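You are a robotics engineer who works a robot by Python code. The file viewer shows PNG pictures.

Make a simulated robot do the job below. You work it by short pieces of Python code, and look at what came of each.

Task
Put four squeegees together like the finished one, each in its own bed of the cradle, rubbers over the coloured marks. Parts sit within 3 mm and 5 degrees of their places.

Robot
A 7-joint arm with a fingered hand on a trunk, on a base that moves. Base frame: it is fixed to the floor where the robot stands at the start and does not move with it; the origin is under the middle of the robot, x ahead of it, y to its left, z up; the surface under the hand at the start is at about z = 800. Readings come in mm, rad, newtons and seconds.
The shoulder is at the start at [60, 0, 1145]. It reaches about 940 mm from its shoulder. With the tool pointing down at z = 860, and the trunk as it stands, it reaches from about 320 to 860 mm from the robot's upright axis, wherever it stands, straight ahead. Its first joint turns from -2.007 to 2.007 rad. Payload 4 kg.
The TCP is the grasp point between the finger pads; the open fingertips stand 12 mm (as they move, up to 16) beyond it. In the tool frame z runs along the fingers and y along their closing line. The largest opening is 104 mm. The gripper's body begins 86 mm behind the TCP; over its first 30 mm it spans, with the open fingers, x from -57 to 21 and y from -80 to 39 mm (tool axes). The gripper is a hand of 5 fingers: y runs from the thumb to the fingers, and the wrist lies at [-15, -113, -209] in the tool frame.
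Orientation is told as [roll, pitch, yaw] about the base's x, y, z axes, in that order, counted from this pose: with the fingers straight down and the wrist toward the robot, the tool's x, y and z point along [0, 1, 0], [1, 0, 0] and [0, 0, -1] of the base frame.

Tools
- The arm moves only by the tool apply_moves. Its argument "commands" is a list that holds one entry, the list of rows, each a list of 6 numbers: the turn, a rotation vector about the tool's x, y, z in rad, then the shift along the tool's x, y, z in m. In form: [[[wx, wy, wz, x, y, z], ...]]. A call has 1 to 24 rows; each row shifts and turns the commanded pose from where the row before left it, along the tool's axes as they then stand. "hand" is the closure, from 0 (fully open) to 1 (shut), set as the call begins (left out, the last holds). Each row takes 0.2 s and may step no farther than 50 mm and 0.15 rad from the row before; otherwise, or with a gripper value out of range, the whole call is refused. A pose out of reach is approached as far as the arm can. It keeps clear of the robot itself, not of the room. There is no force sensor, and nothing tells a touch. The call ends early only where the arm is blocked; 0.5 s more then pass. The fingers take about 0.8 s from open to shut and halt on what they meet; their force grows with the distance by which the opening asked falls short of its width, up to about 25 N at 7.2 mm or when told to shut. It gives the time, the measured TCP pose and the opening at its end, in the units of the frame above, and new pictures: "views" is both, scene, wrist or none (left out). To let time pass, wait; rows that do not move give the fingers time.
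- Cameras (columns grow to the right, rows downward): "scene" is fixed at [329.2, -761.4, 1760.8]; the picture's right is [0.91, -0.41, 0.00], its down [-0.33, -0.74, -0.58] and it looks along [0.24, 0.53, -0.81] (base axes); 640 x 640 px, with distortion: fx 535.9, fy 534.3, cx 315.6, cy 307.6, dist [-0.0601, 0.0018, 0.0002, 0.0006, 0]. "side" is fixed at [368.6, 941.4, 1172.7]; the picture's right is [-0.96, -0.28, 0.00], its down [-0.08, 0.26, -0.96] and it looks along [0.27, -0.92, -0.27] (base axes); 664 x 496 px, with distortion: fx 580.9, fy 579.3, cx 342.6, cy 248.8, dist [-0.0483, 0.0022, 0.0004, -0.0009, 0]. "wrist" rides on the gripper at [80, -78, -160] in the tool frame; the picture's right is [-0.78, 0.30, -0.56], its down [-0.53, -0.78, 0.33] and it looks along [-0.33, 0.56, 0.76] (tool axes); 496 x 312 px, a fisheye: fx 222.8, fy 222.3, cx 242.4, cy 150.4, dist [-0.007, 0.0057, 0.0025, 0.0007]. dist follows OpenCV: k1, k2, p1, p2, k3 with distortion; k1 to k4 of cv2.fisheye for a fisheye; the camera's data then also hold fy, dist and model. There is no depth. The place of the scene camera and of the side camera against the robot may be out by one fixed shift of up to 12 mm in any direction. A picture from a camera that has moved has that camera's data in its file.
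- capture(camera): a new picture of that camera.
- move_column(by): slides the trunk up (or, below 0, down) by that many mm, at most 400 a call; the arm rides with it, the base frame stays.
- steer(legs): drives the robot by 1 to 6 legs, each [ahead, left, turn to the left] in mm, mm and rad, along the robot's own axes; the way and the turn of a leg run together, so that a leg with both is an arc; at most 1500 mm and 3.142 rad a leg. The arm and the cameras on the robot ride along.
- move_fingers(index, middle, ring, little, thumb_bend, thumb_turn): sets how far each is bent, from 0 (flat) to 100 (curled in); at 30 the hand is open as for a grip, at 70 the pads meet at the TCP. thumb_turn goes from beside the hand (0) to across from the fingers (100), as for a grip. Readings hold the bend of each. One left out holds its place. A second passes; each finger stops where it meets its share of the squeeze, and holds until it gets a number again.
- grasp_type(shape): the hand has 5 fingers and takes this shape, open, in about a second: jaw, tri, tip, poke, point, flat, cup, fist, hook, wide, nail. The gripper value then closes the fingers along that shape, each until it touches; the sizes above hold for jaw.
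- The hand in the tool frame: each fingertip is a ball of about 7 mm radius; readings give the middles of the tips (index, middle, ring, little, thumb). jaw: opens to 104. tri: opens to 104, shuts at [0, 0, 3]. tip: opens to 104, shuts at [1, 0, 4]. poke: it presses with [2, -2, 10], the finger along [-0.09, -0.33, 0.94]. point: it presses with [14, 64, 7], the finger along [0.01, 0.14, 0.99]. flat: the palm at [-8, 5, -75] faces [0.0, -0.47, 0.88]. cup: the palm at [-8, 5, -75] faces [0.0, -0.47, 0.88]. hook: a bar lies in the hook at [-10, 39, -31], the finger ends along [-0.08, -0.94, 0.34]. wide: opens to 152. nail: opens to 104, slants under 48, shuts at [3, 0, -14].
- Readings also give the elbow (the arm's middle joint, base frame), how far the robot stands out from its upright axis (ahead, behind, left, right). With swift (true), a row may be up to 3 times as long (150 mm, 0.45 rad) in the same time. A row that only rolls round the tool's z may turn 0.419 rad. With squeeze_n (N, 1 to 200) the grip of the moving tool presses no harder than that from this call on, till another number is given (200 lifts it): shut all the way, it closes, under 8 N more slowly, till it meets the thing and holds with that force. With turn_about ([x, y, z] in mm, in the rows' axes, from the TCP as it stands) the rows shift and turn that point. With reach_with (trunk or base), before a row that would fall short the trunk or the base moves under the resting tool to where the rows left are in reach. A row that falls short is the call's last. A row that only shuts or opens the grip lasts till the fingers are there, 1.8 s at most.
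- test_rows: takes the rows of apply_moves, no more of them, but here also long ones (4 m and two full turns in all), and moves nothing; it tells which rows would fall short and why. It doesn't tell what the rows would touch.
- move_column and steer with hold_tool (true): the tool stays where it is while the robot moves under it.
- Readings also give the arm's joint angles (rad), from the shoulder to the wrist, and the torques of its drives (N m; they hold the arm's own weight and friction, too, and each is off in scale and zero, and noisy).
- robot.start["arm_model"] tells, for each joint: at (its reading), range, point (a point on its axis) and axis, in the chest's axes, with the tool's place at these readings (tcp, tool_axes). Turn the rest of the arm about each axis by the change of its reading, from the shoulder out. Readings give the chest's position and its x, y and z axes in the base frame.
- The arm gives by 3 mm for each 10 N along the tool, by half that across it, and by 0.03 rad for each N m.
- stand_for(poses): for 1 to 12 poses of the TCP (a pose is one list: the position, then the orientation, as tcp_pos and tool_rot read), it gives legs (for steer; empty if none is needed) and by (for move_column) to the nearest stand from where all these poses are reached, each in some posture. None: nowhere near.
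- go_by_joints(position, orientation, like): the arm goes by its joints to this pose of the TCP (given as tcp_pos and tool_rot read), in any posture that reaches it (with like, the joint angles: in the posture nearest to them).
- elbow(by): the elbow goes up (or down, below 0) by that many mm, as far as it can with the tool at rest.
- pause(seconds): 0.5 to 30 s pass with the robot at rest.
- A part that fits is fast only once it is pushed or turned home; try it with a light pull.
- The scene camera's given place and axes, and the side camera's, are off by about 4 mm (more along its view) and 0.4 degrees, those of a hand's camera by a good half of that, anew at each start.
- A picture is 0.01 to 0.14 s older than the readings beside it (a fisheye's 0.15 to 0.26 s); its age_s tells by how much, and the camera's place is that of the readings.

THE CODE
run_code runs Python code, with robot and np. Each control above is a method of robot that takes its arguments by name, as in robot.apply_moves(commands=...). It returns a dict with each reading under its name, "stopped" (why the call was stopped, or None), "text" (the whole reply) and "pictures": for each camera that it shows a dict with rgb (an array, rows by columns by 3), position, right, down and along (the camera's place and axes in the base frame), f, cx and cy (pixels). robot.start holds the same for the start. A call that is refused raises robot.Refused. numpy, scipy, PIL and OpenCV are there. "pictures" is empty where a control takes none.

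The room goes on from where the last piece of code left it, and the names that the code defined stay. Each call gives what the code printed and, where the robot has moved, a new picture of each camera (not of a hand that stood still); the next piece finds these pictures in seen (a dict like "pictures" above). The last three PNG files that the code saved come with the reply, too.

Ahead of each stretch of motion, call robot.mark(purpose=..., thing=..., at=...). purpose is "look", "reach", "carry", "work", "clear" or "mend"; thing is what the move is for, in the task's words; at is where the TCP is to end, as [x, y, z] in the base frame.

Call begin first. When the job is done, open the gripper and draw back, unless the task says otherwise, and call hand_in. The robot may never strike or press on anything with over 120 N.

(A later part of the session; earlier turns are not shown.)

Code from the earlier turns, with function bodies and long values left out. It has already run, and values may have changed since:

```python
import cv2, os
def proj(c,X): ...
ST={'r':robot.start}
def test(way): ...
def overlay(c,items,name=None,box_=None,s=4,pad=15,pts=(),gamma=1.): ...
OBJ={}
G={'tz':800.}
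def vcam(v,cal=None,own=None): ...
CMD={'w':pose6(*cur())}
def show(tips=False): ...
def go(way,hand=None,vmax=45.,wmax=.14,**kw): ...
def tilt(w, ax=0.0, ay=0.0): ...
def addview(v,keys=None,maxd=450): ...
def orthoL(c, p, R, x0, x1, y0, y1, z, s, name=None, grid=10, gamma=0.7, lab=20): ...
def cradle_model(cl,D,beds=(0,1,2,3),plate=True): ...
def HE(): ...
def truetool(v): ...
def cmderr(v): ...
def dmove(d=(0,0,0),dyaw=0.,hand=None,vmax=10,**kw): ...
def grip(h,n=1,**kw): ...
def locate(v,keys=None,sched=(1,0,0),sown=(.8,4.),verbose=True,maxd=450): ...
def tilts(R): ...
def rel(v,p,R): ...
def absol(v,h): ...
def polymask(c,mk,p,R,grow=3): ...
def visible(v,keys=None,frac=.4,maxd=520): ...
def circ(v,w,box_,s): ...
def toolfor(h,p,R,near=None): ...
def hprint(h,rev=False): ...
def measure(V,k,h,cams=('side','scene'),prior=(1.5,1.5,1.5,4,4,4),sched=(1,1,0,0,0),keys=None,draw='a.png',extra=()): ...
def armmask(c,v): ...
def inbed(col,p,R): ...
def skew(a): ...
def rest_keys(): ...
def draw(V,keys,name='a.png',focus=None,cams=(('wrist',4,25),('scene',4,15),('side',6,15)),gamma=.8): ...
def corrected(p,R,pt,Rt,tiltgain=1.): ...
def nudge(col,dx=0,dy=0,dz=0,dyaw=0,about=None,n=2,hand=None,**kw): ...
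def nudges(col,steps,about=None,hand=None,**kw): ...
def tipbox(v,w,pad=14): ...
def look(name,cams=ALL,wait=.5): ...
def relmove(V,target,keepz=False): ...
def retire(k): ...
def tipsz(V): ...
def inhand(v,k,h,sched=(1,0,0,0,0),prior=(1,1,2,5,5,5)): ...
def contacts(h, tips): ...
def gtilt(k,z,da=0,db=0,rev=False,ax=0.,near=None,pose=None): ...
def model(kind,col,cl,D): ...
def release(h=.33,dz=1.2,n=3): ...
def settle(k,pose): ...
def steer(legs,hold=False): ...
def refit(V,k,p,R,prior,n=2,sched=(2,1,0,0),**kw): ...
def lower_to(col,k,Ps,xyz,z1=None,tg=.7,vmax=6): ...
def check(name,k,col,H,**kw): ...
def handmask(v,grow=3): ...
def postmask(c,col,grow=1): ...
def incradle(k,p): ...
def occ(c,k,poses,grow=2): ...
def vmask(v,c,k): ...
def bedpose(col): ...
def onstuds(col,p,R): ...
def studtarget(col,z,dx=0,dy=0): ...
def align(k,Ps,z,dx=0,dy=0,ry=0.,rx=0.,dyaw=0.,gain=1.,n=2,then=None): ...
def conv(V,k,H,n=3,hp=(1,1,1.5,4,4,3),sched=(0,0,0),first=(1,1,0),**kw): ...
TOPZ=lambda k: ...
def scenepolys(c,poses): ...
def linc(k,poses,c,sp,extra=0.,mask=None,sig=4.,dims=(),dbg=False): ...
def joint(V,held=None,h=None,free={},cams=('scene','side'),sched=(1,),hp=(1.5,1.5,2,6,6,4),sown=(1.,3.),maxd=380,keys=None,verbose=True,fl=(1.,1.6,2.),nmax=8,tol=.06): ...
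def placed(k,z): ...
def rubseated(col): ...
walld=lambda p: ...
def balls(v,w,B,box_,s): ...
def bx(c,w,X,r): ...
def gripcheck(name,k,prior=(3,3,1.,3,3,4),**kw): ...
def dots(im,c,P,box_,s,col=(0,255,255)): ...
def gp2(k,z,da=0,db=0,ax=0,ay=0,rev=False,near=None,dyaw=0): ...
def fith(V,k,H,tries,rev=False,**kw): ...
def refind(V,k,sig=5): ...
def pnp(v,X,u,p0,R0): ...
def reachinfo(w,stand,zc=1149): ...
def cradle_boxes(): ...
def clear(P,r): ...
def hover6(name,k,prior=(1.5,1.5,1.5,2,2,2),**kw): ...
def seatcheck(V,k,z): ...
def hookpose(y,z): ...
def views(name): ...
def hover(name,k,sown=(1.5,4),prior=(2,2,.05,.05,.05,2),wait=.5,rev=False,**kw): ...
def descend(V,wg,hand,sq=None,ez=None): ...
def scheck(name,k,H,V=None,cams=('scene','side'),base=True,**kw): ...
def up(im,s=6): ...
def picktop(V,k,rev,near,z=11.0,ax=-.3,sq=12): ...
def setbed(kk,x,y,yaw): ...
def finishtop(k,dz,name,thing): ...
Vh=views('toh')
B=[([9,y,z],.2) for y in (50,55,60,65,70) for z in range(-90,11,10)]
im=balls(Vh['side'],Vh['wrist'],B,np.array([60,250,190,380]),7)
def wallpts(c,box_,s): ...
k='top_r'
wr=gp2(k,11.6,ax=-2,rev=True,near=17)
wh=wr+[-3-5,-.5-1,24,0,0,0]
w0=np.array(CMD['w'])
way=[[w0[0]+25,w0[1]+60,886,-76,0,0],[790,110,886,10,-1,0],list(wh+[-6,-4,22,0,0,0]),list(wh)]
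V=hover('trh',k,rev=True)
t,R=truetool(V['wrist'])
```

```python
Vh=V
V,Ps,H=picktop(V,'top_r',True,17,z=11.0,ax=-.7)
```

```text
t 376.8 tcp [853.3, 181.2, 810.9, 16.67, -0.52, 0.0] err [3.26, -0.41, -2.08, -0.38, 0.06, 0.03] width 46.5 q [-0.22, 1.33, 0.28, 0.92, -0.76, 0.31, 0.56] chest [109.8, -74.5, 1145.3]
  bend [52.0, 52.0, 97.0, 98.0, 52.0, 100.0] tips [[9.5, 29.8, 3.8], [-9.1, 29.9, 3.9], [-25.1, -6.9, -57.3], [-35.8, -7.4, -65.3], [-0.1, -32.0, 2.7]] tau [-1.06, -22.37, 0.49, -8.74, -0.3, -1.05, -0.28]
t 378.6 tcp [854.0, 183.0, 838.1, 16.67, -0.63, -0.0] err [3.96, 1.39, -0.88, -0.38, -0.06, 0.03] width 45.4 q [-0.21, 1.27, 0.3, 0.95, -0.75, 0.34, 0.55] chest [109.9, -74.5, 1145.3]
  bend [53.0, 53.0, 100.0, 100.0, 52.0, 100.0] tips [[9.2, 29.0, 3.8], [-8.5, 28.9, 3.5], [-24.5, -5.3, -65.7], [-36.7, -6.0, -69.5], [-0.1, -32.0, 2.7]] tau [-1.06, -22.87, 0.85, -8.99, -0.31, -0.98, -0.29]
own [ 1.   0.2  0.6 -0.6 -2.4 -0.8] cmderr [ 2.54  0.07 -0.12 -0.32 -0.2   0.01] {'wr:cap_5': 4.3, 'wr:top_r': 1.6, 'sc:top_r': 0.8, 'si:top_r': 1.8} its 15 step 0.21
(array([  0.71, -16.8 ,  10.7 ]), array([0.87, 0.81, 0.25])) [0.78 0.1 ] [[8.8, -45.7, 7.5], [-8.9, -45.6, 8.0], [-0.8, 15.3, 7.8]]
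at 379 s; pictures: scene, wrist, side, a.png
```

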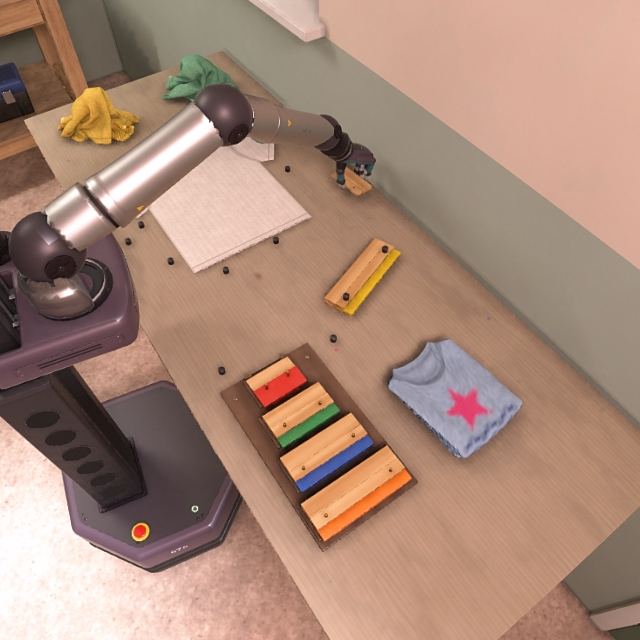

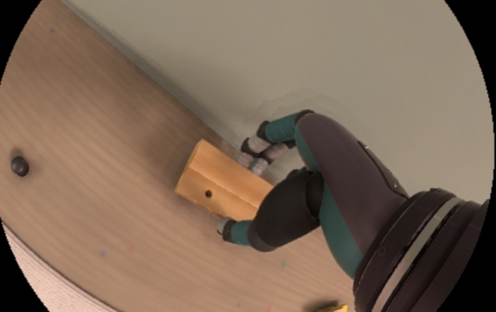

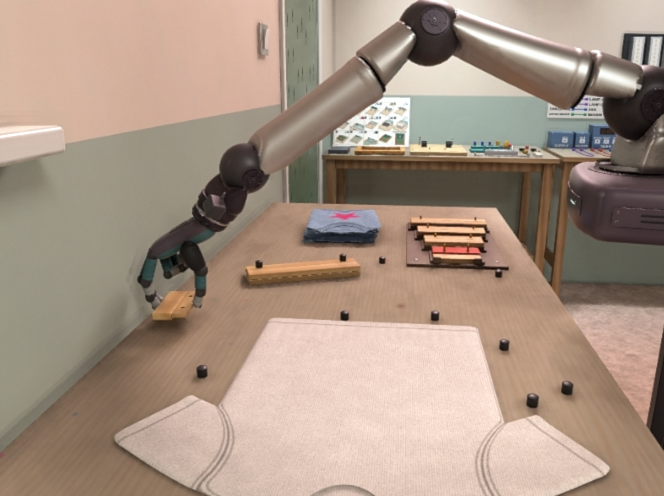

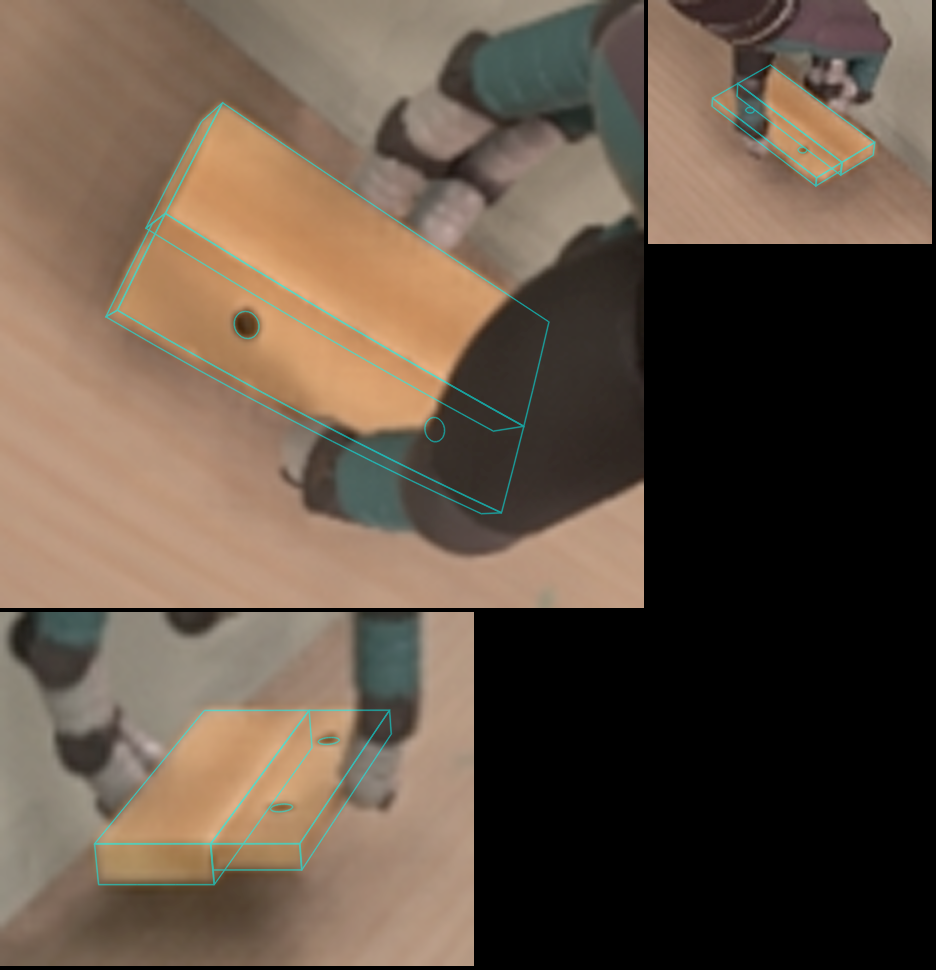

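```python
Po=joint(Vh,free={'base_r':[1.5,1.5,.05,.05,.05,.7]},sched=(1,0),nmax=12);print(inbed('r',*Po['base_r']),inbed('r',OBJ['base_r']['p'],OBJ['base_r']['R']));settle('base_r',Po['base_r'])
k='top_r'
wt=toolfor(H,*studtarget('r',35),near=100)-np.array([-1.7,2.5,.7,-.55,.2,0]);print(wt.round(1))
w0=np.array(CMD['w'])
way=[[w0[0]-45,w0[1]-35,874,w0[3]+3,w0[4],w0[5]],[wt[0]+30,wt[1]+35,876,wt[3]-4,wt[4],wt[5]],list(wt+[0,0,10,0,0,0]),list(wt)]
tt=test(way);print(tt);assert 'every row' in tt
go(way,vmax=40)
V,Ps,H=scheck('tra',k,H,cams=('side',))
```

```text
own [-0.3  0.9 -1.9 -1.6 -1.9 -0.5] cmderr [ 2.19  0.63 -2.99 -0.66  0.02 -0.2 ] {'wr:cap_5': 3.4, 'sc:base_r': 2.9, 'si:base_r': 3.2} its 13 step 0.48
(array([ 0.13, -0.21,  0.  ]), array([-0.  , -0.  ,  0.68])) (array([0.6 , 0.32, 0.  ]), array([0.  , 0.  , 0.43]))
[ 4.585e+02 -2.652e+02  8.536e+02  1.014e+02 -1.100e+00 -8.000e-01]
every row is in reach
fingertips at the last pose, as now bent (base frame): [[443.0, -239.0, 851.0], [461.0, -235.0, 851.0], [482.0, -267.0, 920.0], [494.0, -266.0, 925.0], [464.0, -297.0, 851.0]]
t 383.7 tcp [458.2, -260.9, 853.7, 100.78, -1.09, -0.74] err [-0.27, 4.28, 0.1, -0.61, -0.02, 0.06] width 44.8 q [1.58, 1.51, 1.27, 1.75, -0.88, 1.34, -1.8] chest [108.2, -78.1, 1147.3]
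own [  0.4   0.5   0.6   1.9 -11.2  -3.3] cmderr [-1.62  2.98  0.32 -0.75 -0.08 -0.49] {'wr:top_g': 2.6, 'wr:rub_r': 1.2, 'wr:rub_g': 3.0, 'wr:base_g': 1.4, 'wr:base_r': 1.1, 'wr:cap_7': 1.3, 'wr:cradle': 4.7, 'wr:top_r': 0.9, 'si:top_r': 1.8} its 12 step 0.05
(array([  0.81, -16.28,  12.39]), array([0.33, 0.13, 0.55])) {'far': [-0.13, -0.84, 33.36], 'near': [-0.14, -1.29, 32.35], 'rot': [-0.83, 1.16, -0.51]}
at 384 s; pictures: scene, wrist, side, a.png
```

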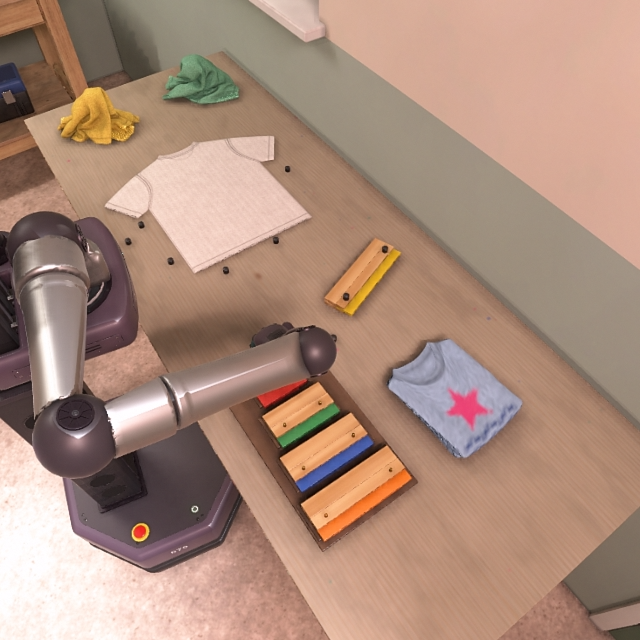

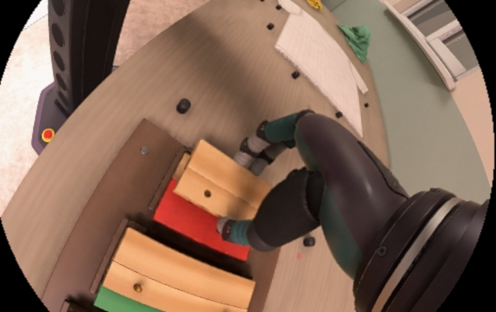

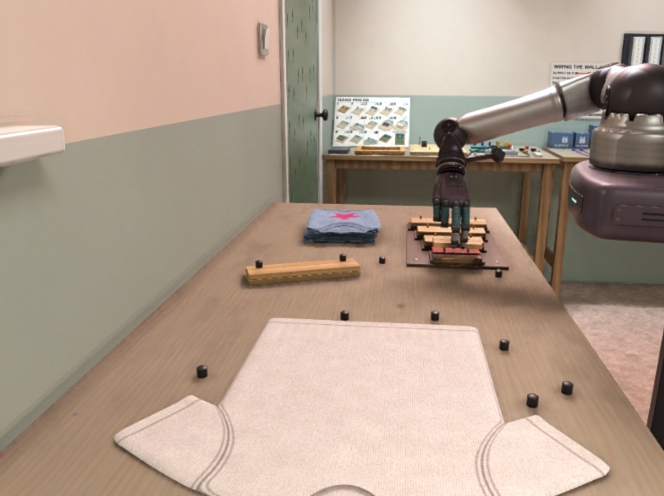

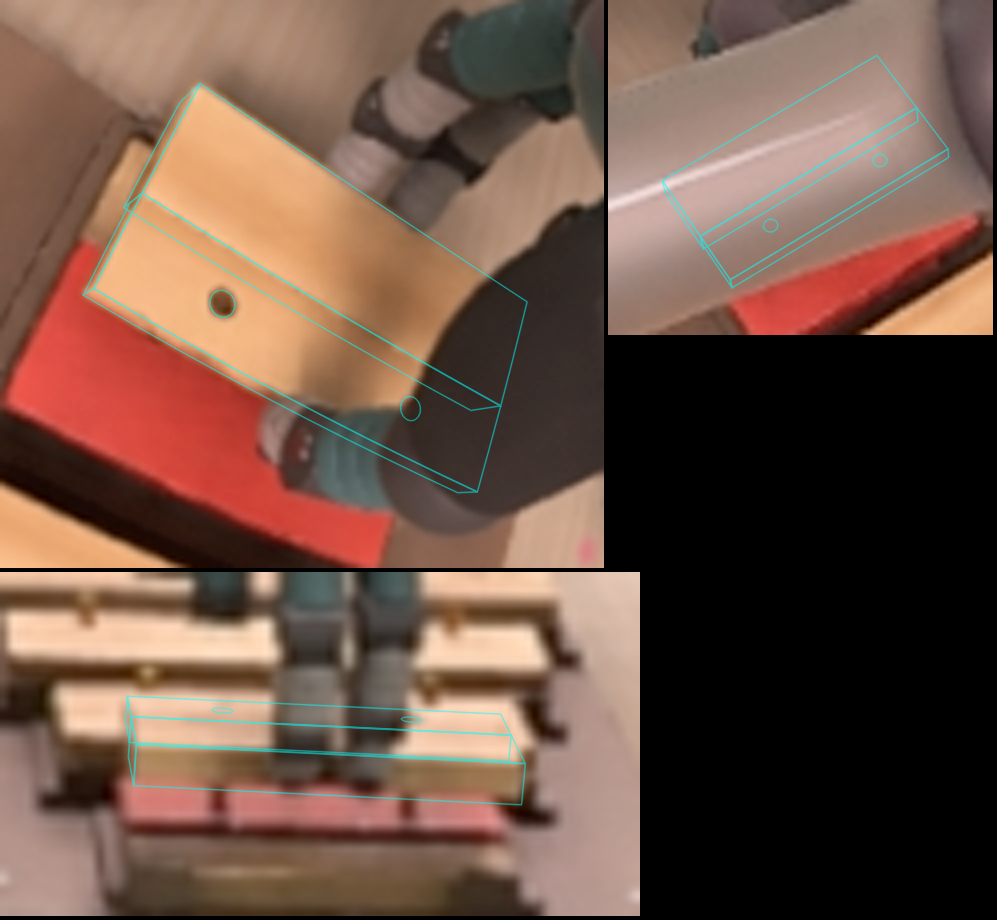

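```python
for nm in ('toh','top_ol','trh','top_rl','tod'):
    Vx=views(nm)
    for ks in (['base_r'],['rub_r']):
        kk=ks[0]
        Po=joint(Vx,free={kk:[1.5,1.5,.05,.05,.05,1]},sched=(1,0,0),nmax=12,verbose=False,keys=['base_r','rub_r']);print(nm,kk,inbed('r',*Po[kk]))
Vx=views('toh');draw(Vx,['base_r'],cams=(('scene',10,10),('side',12,10)))
```

```text
toh base_r (array([0.47, 0.5 , 0.  ]), array([-0. , -0. ,  0.8]))
toh rub_r (array([0.93, 0.4 , 8.01]), array([0.  , 0.  , 1.15]))
top_ol base_r (array([0.71, 0.37, 0.01]), array([-0. , -0. ,  0.8]))
top_ol rub_r (array([0.93, 0.41, 8.01]), array([0.  , 0.  , 1.15]))
trh base_r (array([0.17, 0.29, 0.01]), array([-0.  , -0.  ,  0.95]))
trh rub_r (array([0.86, 0.48, 8.01]), array([0.  , 0.  , 1.17]))
top_rl base_r (array([0.02, 0.47, 0.  ]), array([-0.  , -0.  ,  0.66]))
top_rl rub_r (array([0.86, 0.46, 8.01]), array([0.  , 0.  , 1.18]))
tod base_r (array([0.87, 0.45, 0.01]), array([-0.  , -0.  ,  0.63]))
tod rub_r (array([1.1, 0.5, 8. ]), array([ 0.  , -0.  ,  1.41]))
Traceback (most recent call last):
  File "code174", line 6, in <module>
    Vx=views('toh');draw(Vx,['base_r'],cams=(('scene',10,10),('side',12,10)))
                    ~~~~^^^^^^^^^^^^^^^^^^^^^^^^^^^^^^^^^^^^^^^^^^^^^^^^^^^^^
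KeyError: 'poses'
at 384 s; pictures: none, as the robot has not moved
```

```python
setbed('base_r',.5,.42,.75);setbed('rub_r',.9,.45,1.17)
print(inbed('r',OBJ['base_r']['p'],OBJ['base_r']['R']),inbed('r',OBJ['rub_r']['p'],OBJ['rub_r']['R']))
V,Ps,H=scheck('tra',k,H,V=V,cams=('side',))
draw(V,['top_r','base_r','rub_r','top_g'],cams=(('wrist',5,20),('side',10,15)))
```

```text
(array([0.5 , 0.42, 0.  ]), array([0.  , 0.  , 0.75])) (array([0.9 , 0.45, 8.  ]), array([0.  , 0.  , 1.17]))
t 383.7 tcp [458.2, -260.9, 853.7, 100.78, -1.09, -0.74] err [-0.27, 4.28, 0.1, -0.61, -0.02, 0.06] width 44.8 q [1.58, 1.51, 1.27, 1.75, -0.88, 1.34, -1.8] chest [108.2, -78.1, 1147.3]
own [ 0.8  0.7  0.4  1.1 -9.2 -2.3] cmderr [-1.26  3.18  0.09 -0.69 -0.05 -0.37] {'wr:top_g': 3.8, 'wr:rub_r': 2.1, 'wr:rub_g': 3.0, 'wr:base_g': 0.7, 'wr:base_r': 2.5, 'wr:cap_7': 1.3, 'wr:cradle': 3.1, 'wr:top_r': 0.5, 'si:top_r': 1.3} its 13 step 0.4
(array([  1.17, -16.89,  11.48]), array([1.02, 0.29, 0.72])) {'far': [-0.52, -0.88, 33.91], 'near': [-0.53, -1.49, 33.14], 'rot': [-0.11, 0.88, -0.7]}
at 384 s; pictures: a.png
```

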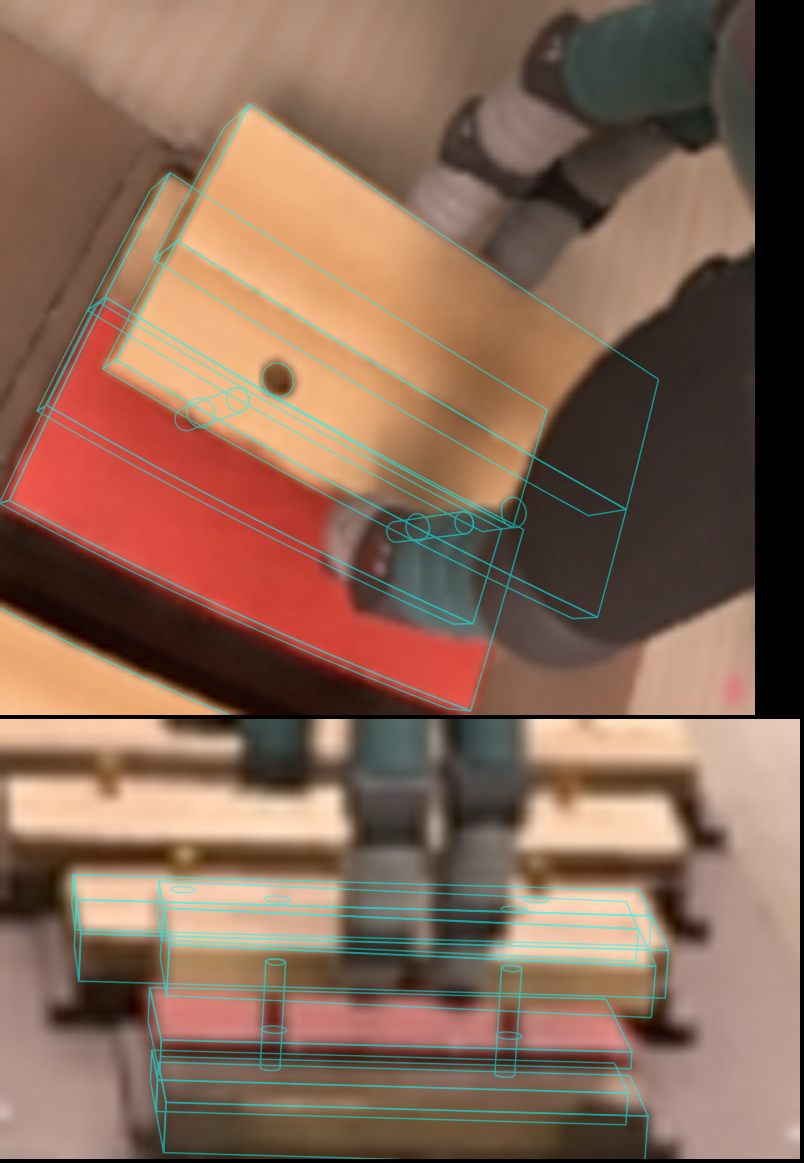

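```python
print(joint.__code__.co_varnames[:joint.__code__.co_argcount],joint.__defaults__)
Vl=views('top_rl');Pl=joint(Vl,k,H,sched=(2,1,0,0),hp=(1,1,1,2,2,2),nmax=12);Hl=rel(Vl['wrist'],*Pl[k]);print(hprint(Hl,True))
for hp in ((.3,.3,.3,.7,.7,.5),(.6,.6,.6,1,1,1)):
    Vx,Px,Hx=scheck('tra',k,Hl,V=V,cams=('side',),hp=hp,sched=(1,0,0))
print(V['wrist']['tips'],Vl['wrist']['tips'])
```

```text
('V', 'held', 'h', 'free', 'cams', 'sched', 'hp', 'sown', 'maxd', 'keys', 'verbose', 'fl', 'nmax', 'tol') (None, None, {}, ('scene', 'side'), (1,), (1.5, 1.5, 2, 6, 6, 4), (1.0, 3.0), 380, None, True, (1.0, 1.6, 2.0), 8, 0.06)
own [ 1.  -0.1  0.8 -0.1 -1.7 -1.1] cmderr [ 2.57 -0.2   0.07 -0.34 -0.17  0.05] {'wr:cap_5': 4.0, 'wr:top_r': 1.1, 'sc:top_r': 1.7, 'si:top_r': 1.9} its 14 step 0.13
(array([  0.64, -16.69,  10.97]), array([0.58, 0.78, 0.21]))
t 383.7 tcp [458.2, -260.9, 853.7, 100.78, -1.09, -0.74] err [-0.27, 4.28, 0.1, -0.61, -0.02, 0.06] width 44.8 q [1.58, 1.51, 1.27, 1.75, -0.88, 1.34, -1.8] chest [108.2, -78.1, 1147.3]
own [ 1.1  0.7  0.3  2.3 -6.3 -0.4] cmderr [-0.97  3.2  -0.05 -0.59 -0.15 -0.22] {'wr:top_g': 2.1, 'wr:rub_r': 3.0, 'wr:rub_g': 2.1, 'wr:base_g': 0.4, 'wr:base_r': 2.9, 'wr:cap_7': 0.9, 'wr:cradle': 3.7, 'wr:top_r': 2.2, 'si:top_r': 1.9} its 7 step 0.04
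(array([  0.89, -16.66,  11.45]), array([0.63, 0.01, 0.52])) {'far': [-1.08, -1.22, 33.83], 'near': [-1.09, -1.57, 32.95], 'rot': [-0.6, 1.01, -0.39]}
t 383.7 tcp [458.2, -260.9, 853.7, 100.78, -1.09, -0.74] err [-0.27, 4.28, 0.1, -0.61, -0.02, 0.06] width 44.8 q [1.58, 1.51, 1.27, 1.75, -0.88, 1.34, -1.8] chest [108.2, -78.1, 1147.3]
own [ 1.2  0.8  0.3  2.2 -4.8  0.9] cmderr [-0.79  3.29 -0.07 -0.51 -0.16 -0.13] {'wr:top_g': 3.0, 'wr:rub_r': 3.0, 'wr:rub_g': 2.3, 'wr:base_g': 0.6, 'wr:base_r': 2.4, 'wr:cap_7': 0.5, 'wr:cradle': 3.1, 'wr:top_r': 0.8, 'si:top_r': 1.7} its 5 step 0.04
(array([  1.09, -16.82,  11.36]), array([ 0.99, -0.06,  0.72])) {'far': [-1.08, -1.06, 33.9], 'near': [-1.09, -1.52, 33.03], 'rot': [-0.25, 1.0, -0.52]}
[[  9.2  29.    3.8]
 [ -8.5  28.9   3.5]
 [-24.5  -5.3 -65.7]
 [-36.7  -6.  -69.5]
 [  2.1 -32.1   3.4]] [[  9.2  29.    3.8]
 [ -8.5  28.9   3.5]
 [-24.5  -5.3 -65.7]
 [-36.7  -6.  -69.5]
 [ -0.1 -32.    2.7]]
at 384 s; pictures: a.png
```

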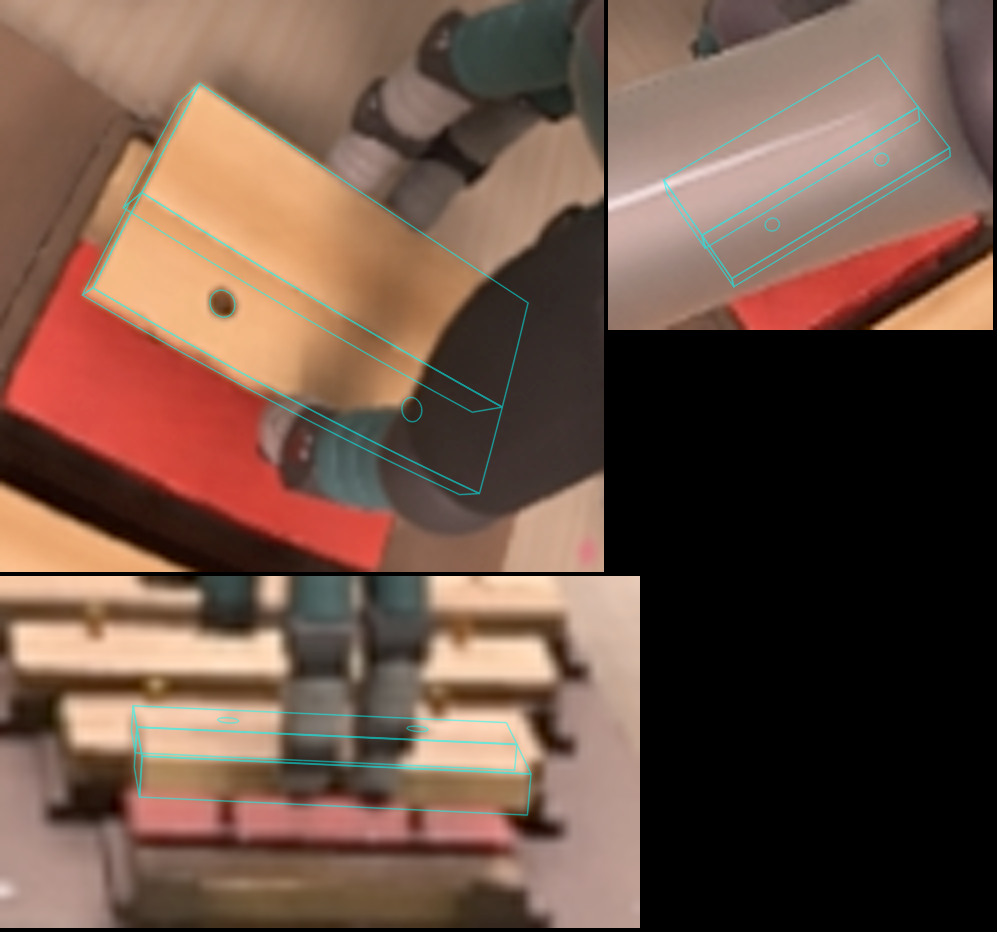

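```python
H=Hx
align(k,Px,29.9,dx=-.25,dy=-.2,n=2)
V,Ps,H=scheck('trb',k,H,cams=('side',),hp=(.4,.4,.4,.8,.8,.6),sched=(1,0,0))
draw(V,['top_r','base_r','rub_r','top_g'],cams=(('wrist',5,20),('side',10,15)))
```

```text
t 385.1 tcp [458.3, -262.7, 850.3, 101.3, -1.09, -0.06] err [0.37, 3.64, 0.34, -0.6, -0.25, -0.25] width 44.7 q [1.57, 1.52, 1.26, 1.74, -0.88, 1.35, -1.8] chest [108.3, -78.1, 1147.3]
own [-0.1  0.3 -1.  -0.   0.1  0.5] cmderr [-0.16  3.32  0.1  -0.5  -0.24 -0.25] {'wr:top_g': 2.5, 'wr:rub_r': 2.6, 'wr:rub_g': 2.2, 'wr:base_g': 0.7, 'wr:base_r': 1.6, 'wr:cap_6': 1.9, 'wr:cap_7': 1.6, 'wr:cradle': 2.6, 'wr:top_r': 2.0, 'si:top_r': 0.8} its 13 step 0.07
(array([  0.39, -17.12,  11.  ]), array([ 1.31, -0.05, -0.4 ])) {'far': [-1.63, -0.33, 30.45], 'near': [-1.64, 0.66, 30.35], 'rot': [0.23, 0.12, 1.14]}
at 385 s; pictures: scene, wrist, side, a.png
```

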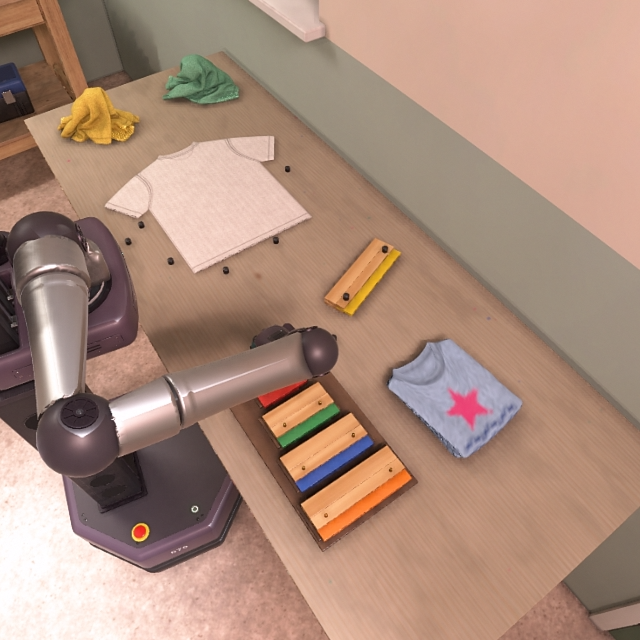

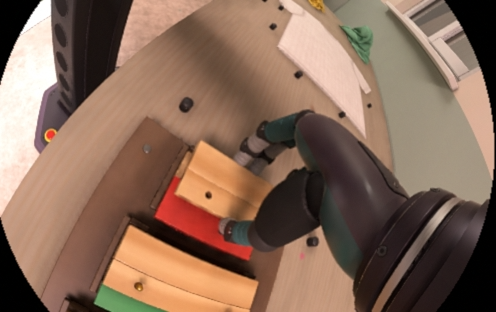

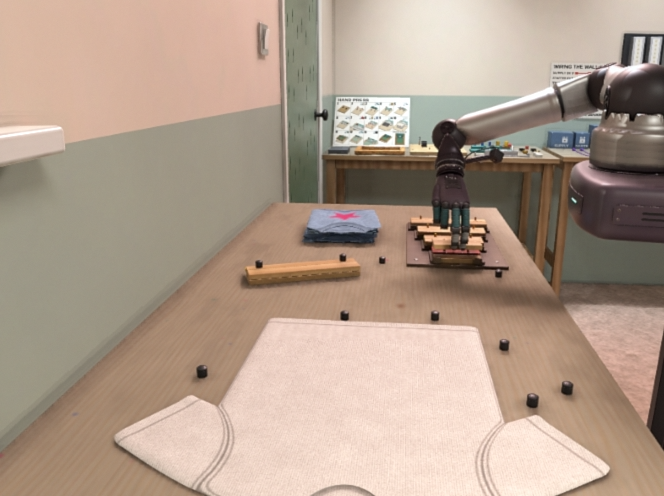

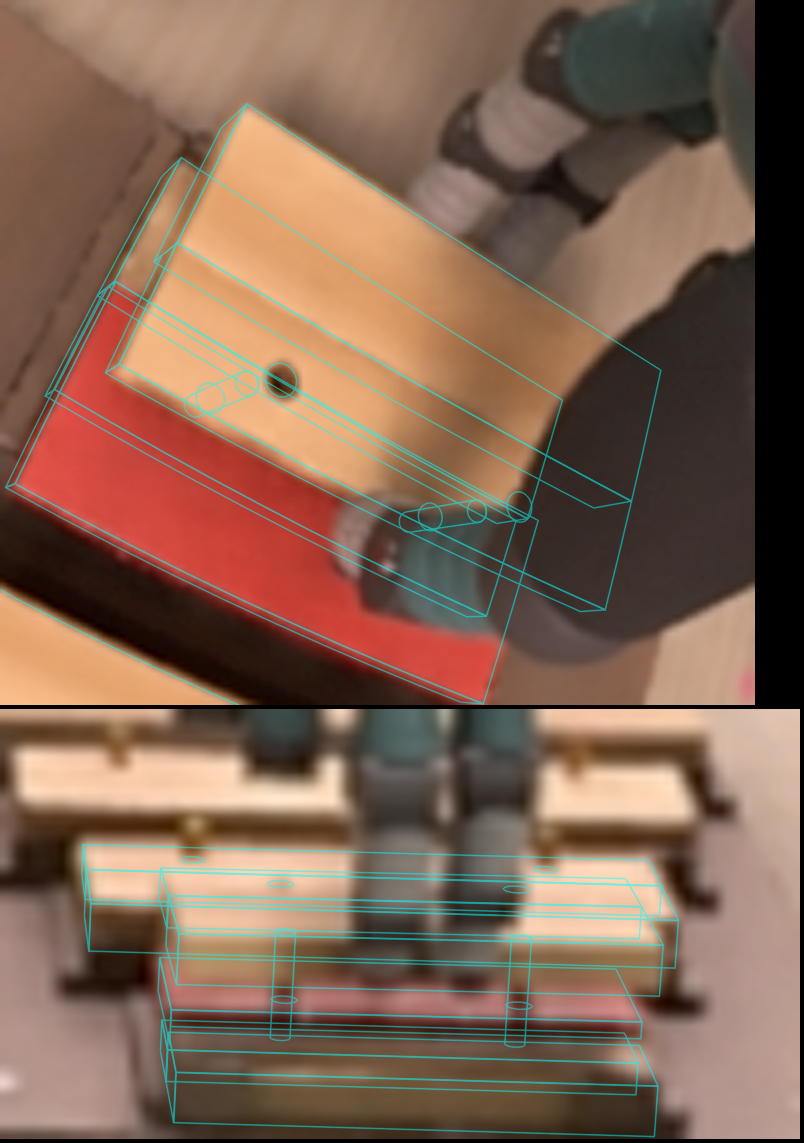

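```python
show(True)
for hp,so in (((.6,.6,.4,1.5,1.5,2),(1,3)),((1,1,.5,2,2,3),(1,3)),((1,1,.5,2,2,3),(.5,1.5)),((1,1,1,2,2,3),(2,5))):
    Px=joint(V,k,H,cams=('side',),hp=hp,sown=so,sched=(1,0,0),nmax=12);Hx=rel(V['wrist'],*Px[k]);print(hprint(Hx,True),onstuds('r',*Px[k]))
draw(V,['top_r'],cams=(('wrist',6,20),('side',10,15)))
```

```text
t 385.1 tcp [458.3, -262.7, 850.3, 101.3, -1.09, -0.06] err [0.37, 3.64, 0.34, -0.6, -0.25, -0.25] width 44.7 q [1.57, 1.52, 1.26, 1.74, -0.88, 1.35, -1.8] chest [108.3, -78.1, 1147.3]
  bend [53.0, 53.0, 100.0, 100.0, 52.0, 100.0] tips [[9.2, 29.0, 3.8], [-8.5, 28.9, 3.5], [-24.5, -5.3, -65.7], [-36.7, -6.0, -69.5], [-1.5, -31.8, 3.3]] tau [-1.0, -15.12, 6.21, -1.18, 0.68, 0.06, -0.31]
own [-0.1  0.3 -1.   1.3  0.6  0.6] cmderr [-0.11  3.28  0.05 -0.5  -0.33 -0.24] {'wr:top_g': 3.3, 'wr:rub_r': 2.0, 'wr:rub_g': 2.7, 'wr:base_g': 0.7, 'wr:base_r': 1.2, 'wr:cap_6': 1.2, 'wr:cap_7': 1.2, 'wr:cradle': 2.9, 'wr:top_r': 0.6, 'si:top_r': 1.8} its 4 step 0.06
(array([  0.13, -16.97,  11.03]), array([ 1.16, -0.01, -0.93])) {'far': [-1.93, -0.69, 30.34], 'near': [-1.96, 0.77, 30.28], 'rot': [-0.0, 0.07, 1.67]}
own [-0.1  0.2 -1.1  2.   0.1  0.7] cmderr [-0.12  3.26 -0.02 -0.49 -0.35 -0.27] {'wr:top_g': 2.1, 'wr:rub_r': 2.0, 'wr:rub_g': 1.7, 'wr:base_g': 1.0, 'wr:base_r': 1.3, 'wr:cap_6': 1.2, 'wr:cap_7': 1.5, 'wr:cradle': 3.0, 'wr:top_r': 0.8, 'si:top_r': 2.4} its 13 step 0.06
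(array([  0.04, -16.82,  11.26]), array([ 0.88, -0.1 , -1.05])) {'far': [-2.01, -0.88, 30.08], 'near': [-2.03, 0.69, 29.91], 'rot': [-0.31, 0.19, 1.8]}
own [-0.1  0.3 -1.1  0.7  0.1  0.5] cmderr [-0.12  3.34  0.02 -0.5  -0.28 -0.26] {'wr:top_g': 2.4, 'wr:rub_r': 1.3, 'wr:rub_g': 1.8, 'wr:base_g': 1.2, 'wr:base_r': 1.3, 'wr:cap_6': 1.1, 'wr:cap_7': 1.5, 'wr:cradle': 2.2, 'wr:top_r': 0.8, 'si:top_r': 1.3} its 6 step 0.04
(array([  0.09, -16.96,  11.  ]), array([ 0.98, -0.16, -0.89])) {'far': [-1.97, -0.73, 30.42], 'near': [-1.99, 0.69, 30.21], 'rot': [-0.15, 0.24, 1.62]}
own [-0.1  0.4 -1.1 -1.1 -0.5  0.5] cmderr [-0.16  3.46 -0.05 -0.5  -0.18 -0.28] {'wr:top_g': 4.2, 'wr:rub_r': 1.5, 'wr:rub_g': 2.3, 'wr:base_g': 0.9, 'wr:base_r': 1.2, 'wr:cap_6': 1.0, 'wr:cap_7': 1.6, 'wr:cradle': 2.1, 'wr:top_r': 0.7, 'si:top_r': 1.1} its 11 step 0.06
(array([  0.05, -16.9 ,  11.08]), array([ 0.91, -0.2 , -0.98])) {'far': [-2.0, -0.94, 30.33], 'near': [-2.02, 0.56, 30.07], 'rot': [-0.11, 0.29, 1.72]}
at 385 s; pictures: a.png
```

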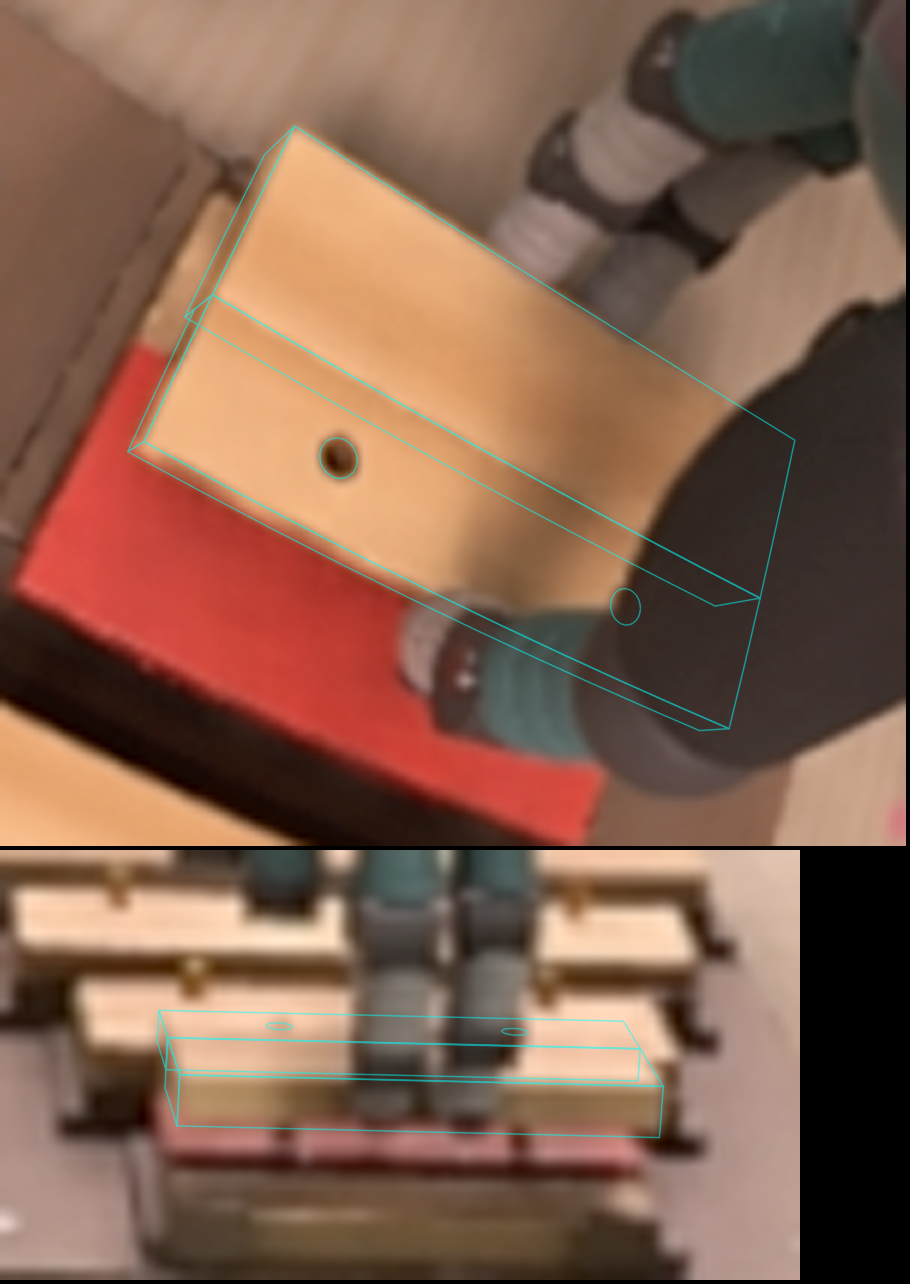

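```python
H=Hx
for i in range(4):
    Vx=look('trw%d'%i,wait=0);r=ST['r']
    Px=joint(Vx,k,H,cams=('side',),hp=(1,1,.5,2,2,3),sown=(.7,2),sched=(1,0),nmax=10,verbose=False);Hx=rel(Vx['wrist'],*Px[k]);print(r['time_s'],Vx['wrist']['tips'][[0,1,4]].tolist(),hprint(Hx,True),onstuds('r',*Px[k]))
```

```text
385.1 [[9.2, 29.0, 3.8], [-8.5, 28.9, 3.5], [-1.5, -31.8, 3.3]] (array([ -0.02, -16.71,  11.34]), array([ 0.6 , -0.27, -0.97])) {'far': [-2.1, -0.99, 30.27], 'near': [-2.12, 0.5, 30.01], 'rot': [-0.46, 0.3, 1.7]}
385.1 [[9.2, 29.0, 3.8], [-8.5, 28.9, 3.5], [-1.5, -31.8, 3.3]] (array([  0.04, -16.9 ,  11.23]), array([ 0.94, -0.13, -0.9 ])) {'far': [-2.02, -0.76, 30.36], 'near': [-2.04, 0.67, 30.2], 'rot': [-0.12, 0.17, 1.64]}
385.1 [[9.2, 29.0, 3.8], [-8.5, 28.9, 3.5], [-1.5, -31.8, 3.3]] (array([  0.02, -16.88,  11.2 ]), array([ 1.  , -0.18, -0.96])) {'far': [-2.06, -0.83, 30.37], 'near': [-2.09, 0.65, 30.19], 'rot': [-0.05, 0.21, 1.7]}
385.1 [[9.2, 29.0, 3.8], [-8.5, 28.9, 3.5], [-1.5, -31.8, 3.3]] (array([  0.1 , -17.07,  10.92]), array([ 1.15, -0.26, -0.79])) {'far': [-2.0, -0.55, 30.68], 'near': [-2.02, 0.78, 30.45], 'rot': [0.12, 0.27, 1.52]}
at 385 s; pictures: none, as the robot has not moved
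```

```python
Px=joint(V,k,H,cams=('side',),hp=(1,1,.5,2,2,3),sown=(.7,2),sched=(1,0),nmax=10,verbose=False)
align(k,Px,29.4,dx=-.3,n=2)
V,Ps,H=scheck('trc',k,H,cams=('side',),hp=(1,1,.5,2,2,3),sown=(.7,2),sched=(2,1,0,0));show(True)
```

```text
t 386.4 tcp [456.1, -263.6, 849.1, 99.81, -0.74, 0.46] err [-0.57, 3.07, -0.01, -0.4, -0.1, -0.03] width 44.7 q [1.58, 1.51, 1.25, 1.74, -0.88, 1.33, -1.78] chest [108.2, -78.1, 1147.3]
own [ 0.7  0.1  0.1  0.8 -5.8 -2. ] cmderr [-1.11  3.24 -0.16 -0.45 -0.14 -0.39] {'wr:top_g': 2.7, 'wr:rub_r': 1.6, 'wr:rub_g': 2.4, 'wr:base_g': 1.5, 'wr:base_r': 1.7, 'wr:cap_7': 1.6, 'wr:cradle': 5.0, 'wr:top_r': 0.6, 'si:top_r': 1.7} its 10 step 0.05
(array([  0.35, -16.88,  11.18]), array([ 1.01, -0.05, -0.41])) {'far': [1.08, 0.18, 29.18], 'near': [1.08, -0.25, 29.22], 'rot': [0.23, -0.04, -0.49]}
t 386.4 tcp [456.1, -263.6, 849.1, 99.81, -0.74, 0.46] err [-0.57, 3.07, -0.01, -0.4, -0.1, -0.03] width 44.7 q [1.58, 1.51, 1.25, 1.74, -0.88, 1.33, -1.78] chest [108.2, -78.1, 1147.3]
  bend [53.0, 53.0, 100.0, 100.0, 52.0, 100.0] tips [[9.2, 29.0, 3.8], [-8.5, 28.9, 3.5], [-24.5, -5.3, -65.7], [-36.7, -6.0, -69.5], [-0.2, -32.2, 2.3]] tau [-1.03, -14.92, 6.11, -1.36, 0.67, 0.08, -0.33]
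at 386 s; pictures: scene, wrist, side, a.png
```

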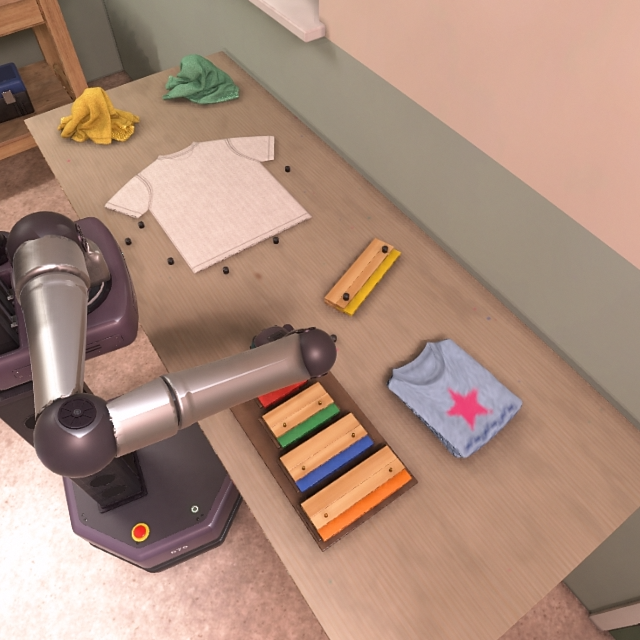

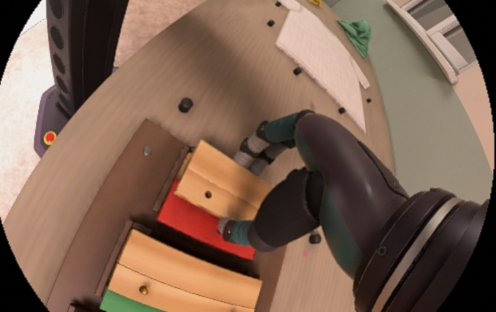

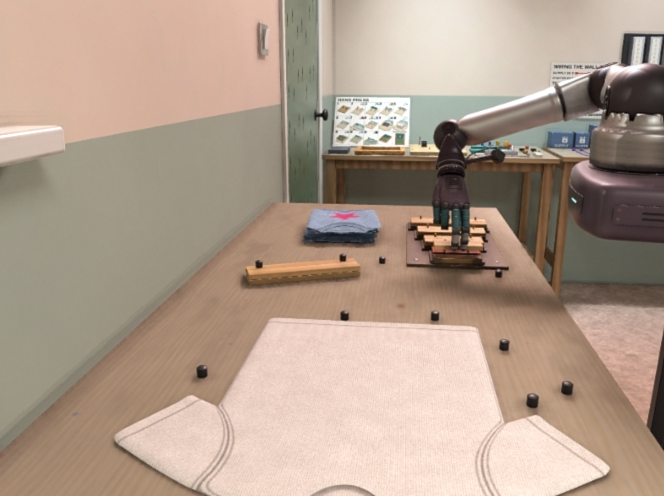

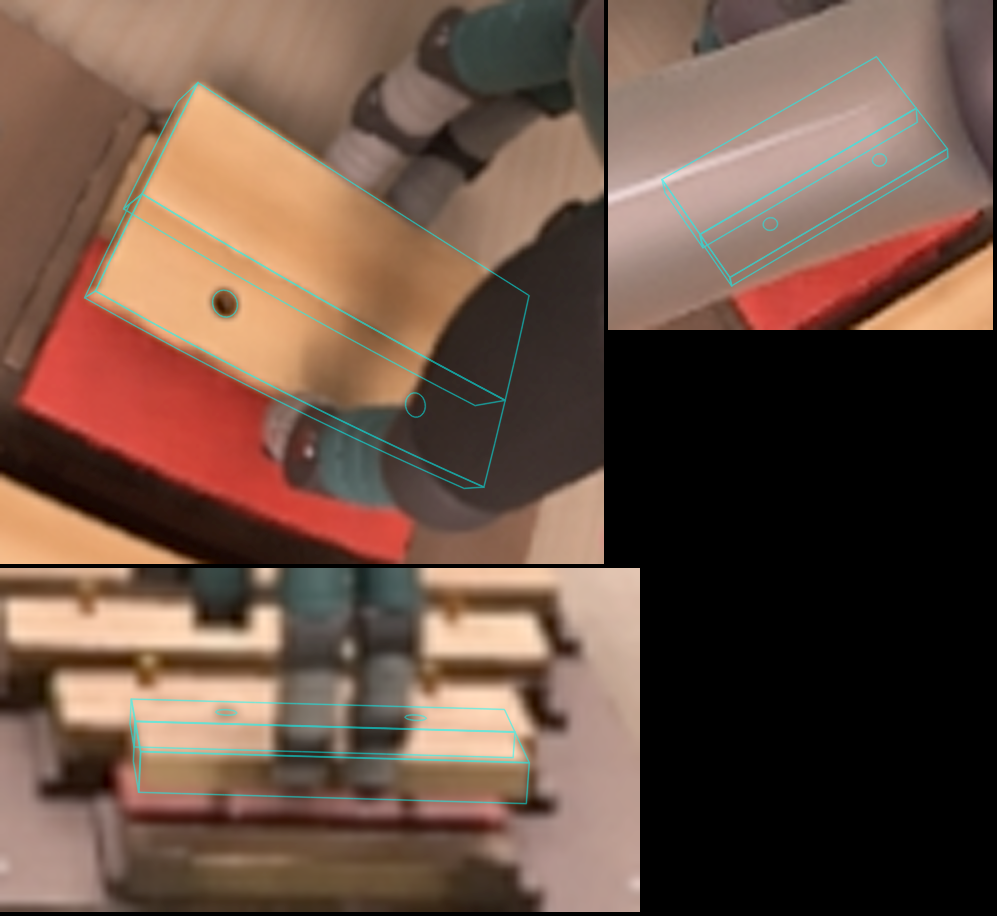

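```python
nudges('r',[(-.6,0,-.6,.2),(-.8,0,-1.5,.3),(-.8,0,-2.4,.3),(-.8,0,-3.4,.3),(-.8,0,-4.6,.3)])
V,Ps,H=scheck('trd',k,H,cams=('side',),hp=(1,1,1,3,3,3),sown=(.7,2),sched=(2,1,0,0));show(True)
```

```text
t 388.5 tcp [456.8, -263.2, 844.8, 99.81, -0.74, 0.46] err [-0.59, 3.35, 0.29, -0.7, -0.1, -0.03] width 44.8 q [1.57, 1.52, 1.24, 1.74, -0.89, 1.32, -1.78] chest [108.3, -78.1, 1147.3]
own [ 0.5  1.3  0.3  0.7 -5.1 -1.3] cmderr [-0.84  2.97 -0.19 -0.74 -0.12 -0.32] {'wr:top_g': 2.5, 'wr:rub_r': 1.2, 'wr:rub_g': 2.5, 'wr:base_g': 0.6, 'wr:base_r': 2.3, 'wr:cap_7': 1.6, 'wr:cradle': 5.2, 'wr:top_r': 0.7, 'si:top_r': 1.7} its 12 step 0.03
(array([  1.11, -16.99,  11.58]), array([0.72, 0.21, 1.11])) {'far': [0.92, 1.27, 24.02], 'near': [0.89, -0.48, 24.35], 'rot': [-0.04, -0.38, -2.0]}
t 388.5 tcp [456.8, -263.2, 844.8, 99.81, -0.74, 0.46] err [-0.59, 3.35, 0.29, -0.7, -0.1, -0.03] width 44.8 q [1.57, 1.52, 1.24, 1.74, -0.89, 1.32, -1.78] chest [108.3, -78.1, 1147.3]
  bend [53.0, 53.0, 100.0, 100.0, 52.0, 100.0] tips [[9.2, 29.0, 3.8], [-8.5, 28.9, 3.5], [-24.5, -5.3, -65.7], [-36.7, -6.0, -69.5], [0.9, -32.2, 3.4]] tau [-1.07, -15.13, 6.01, -1.31, 0.73, 0.08, -0.29]
at 389 s; pictures: scene, wrist, side, a.png
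```

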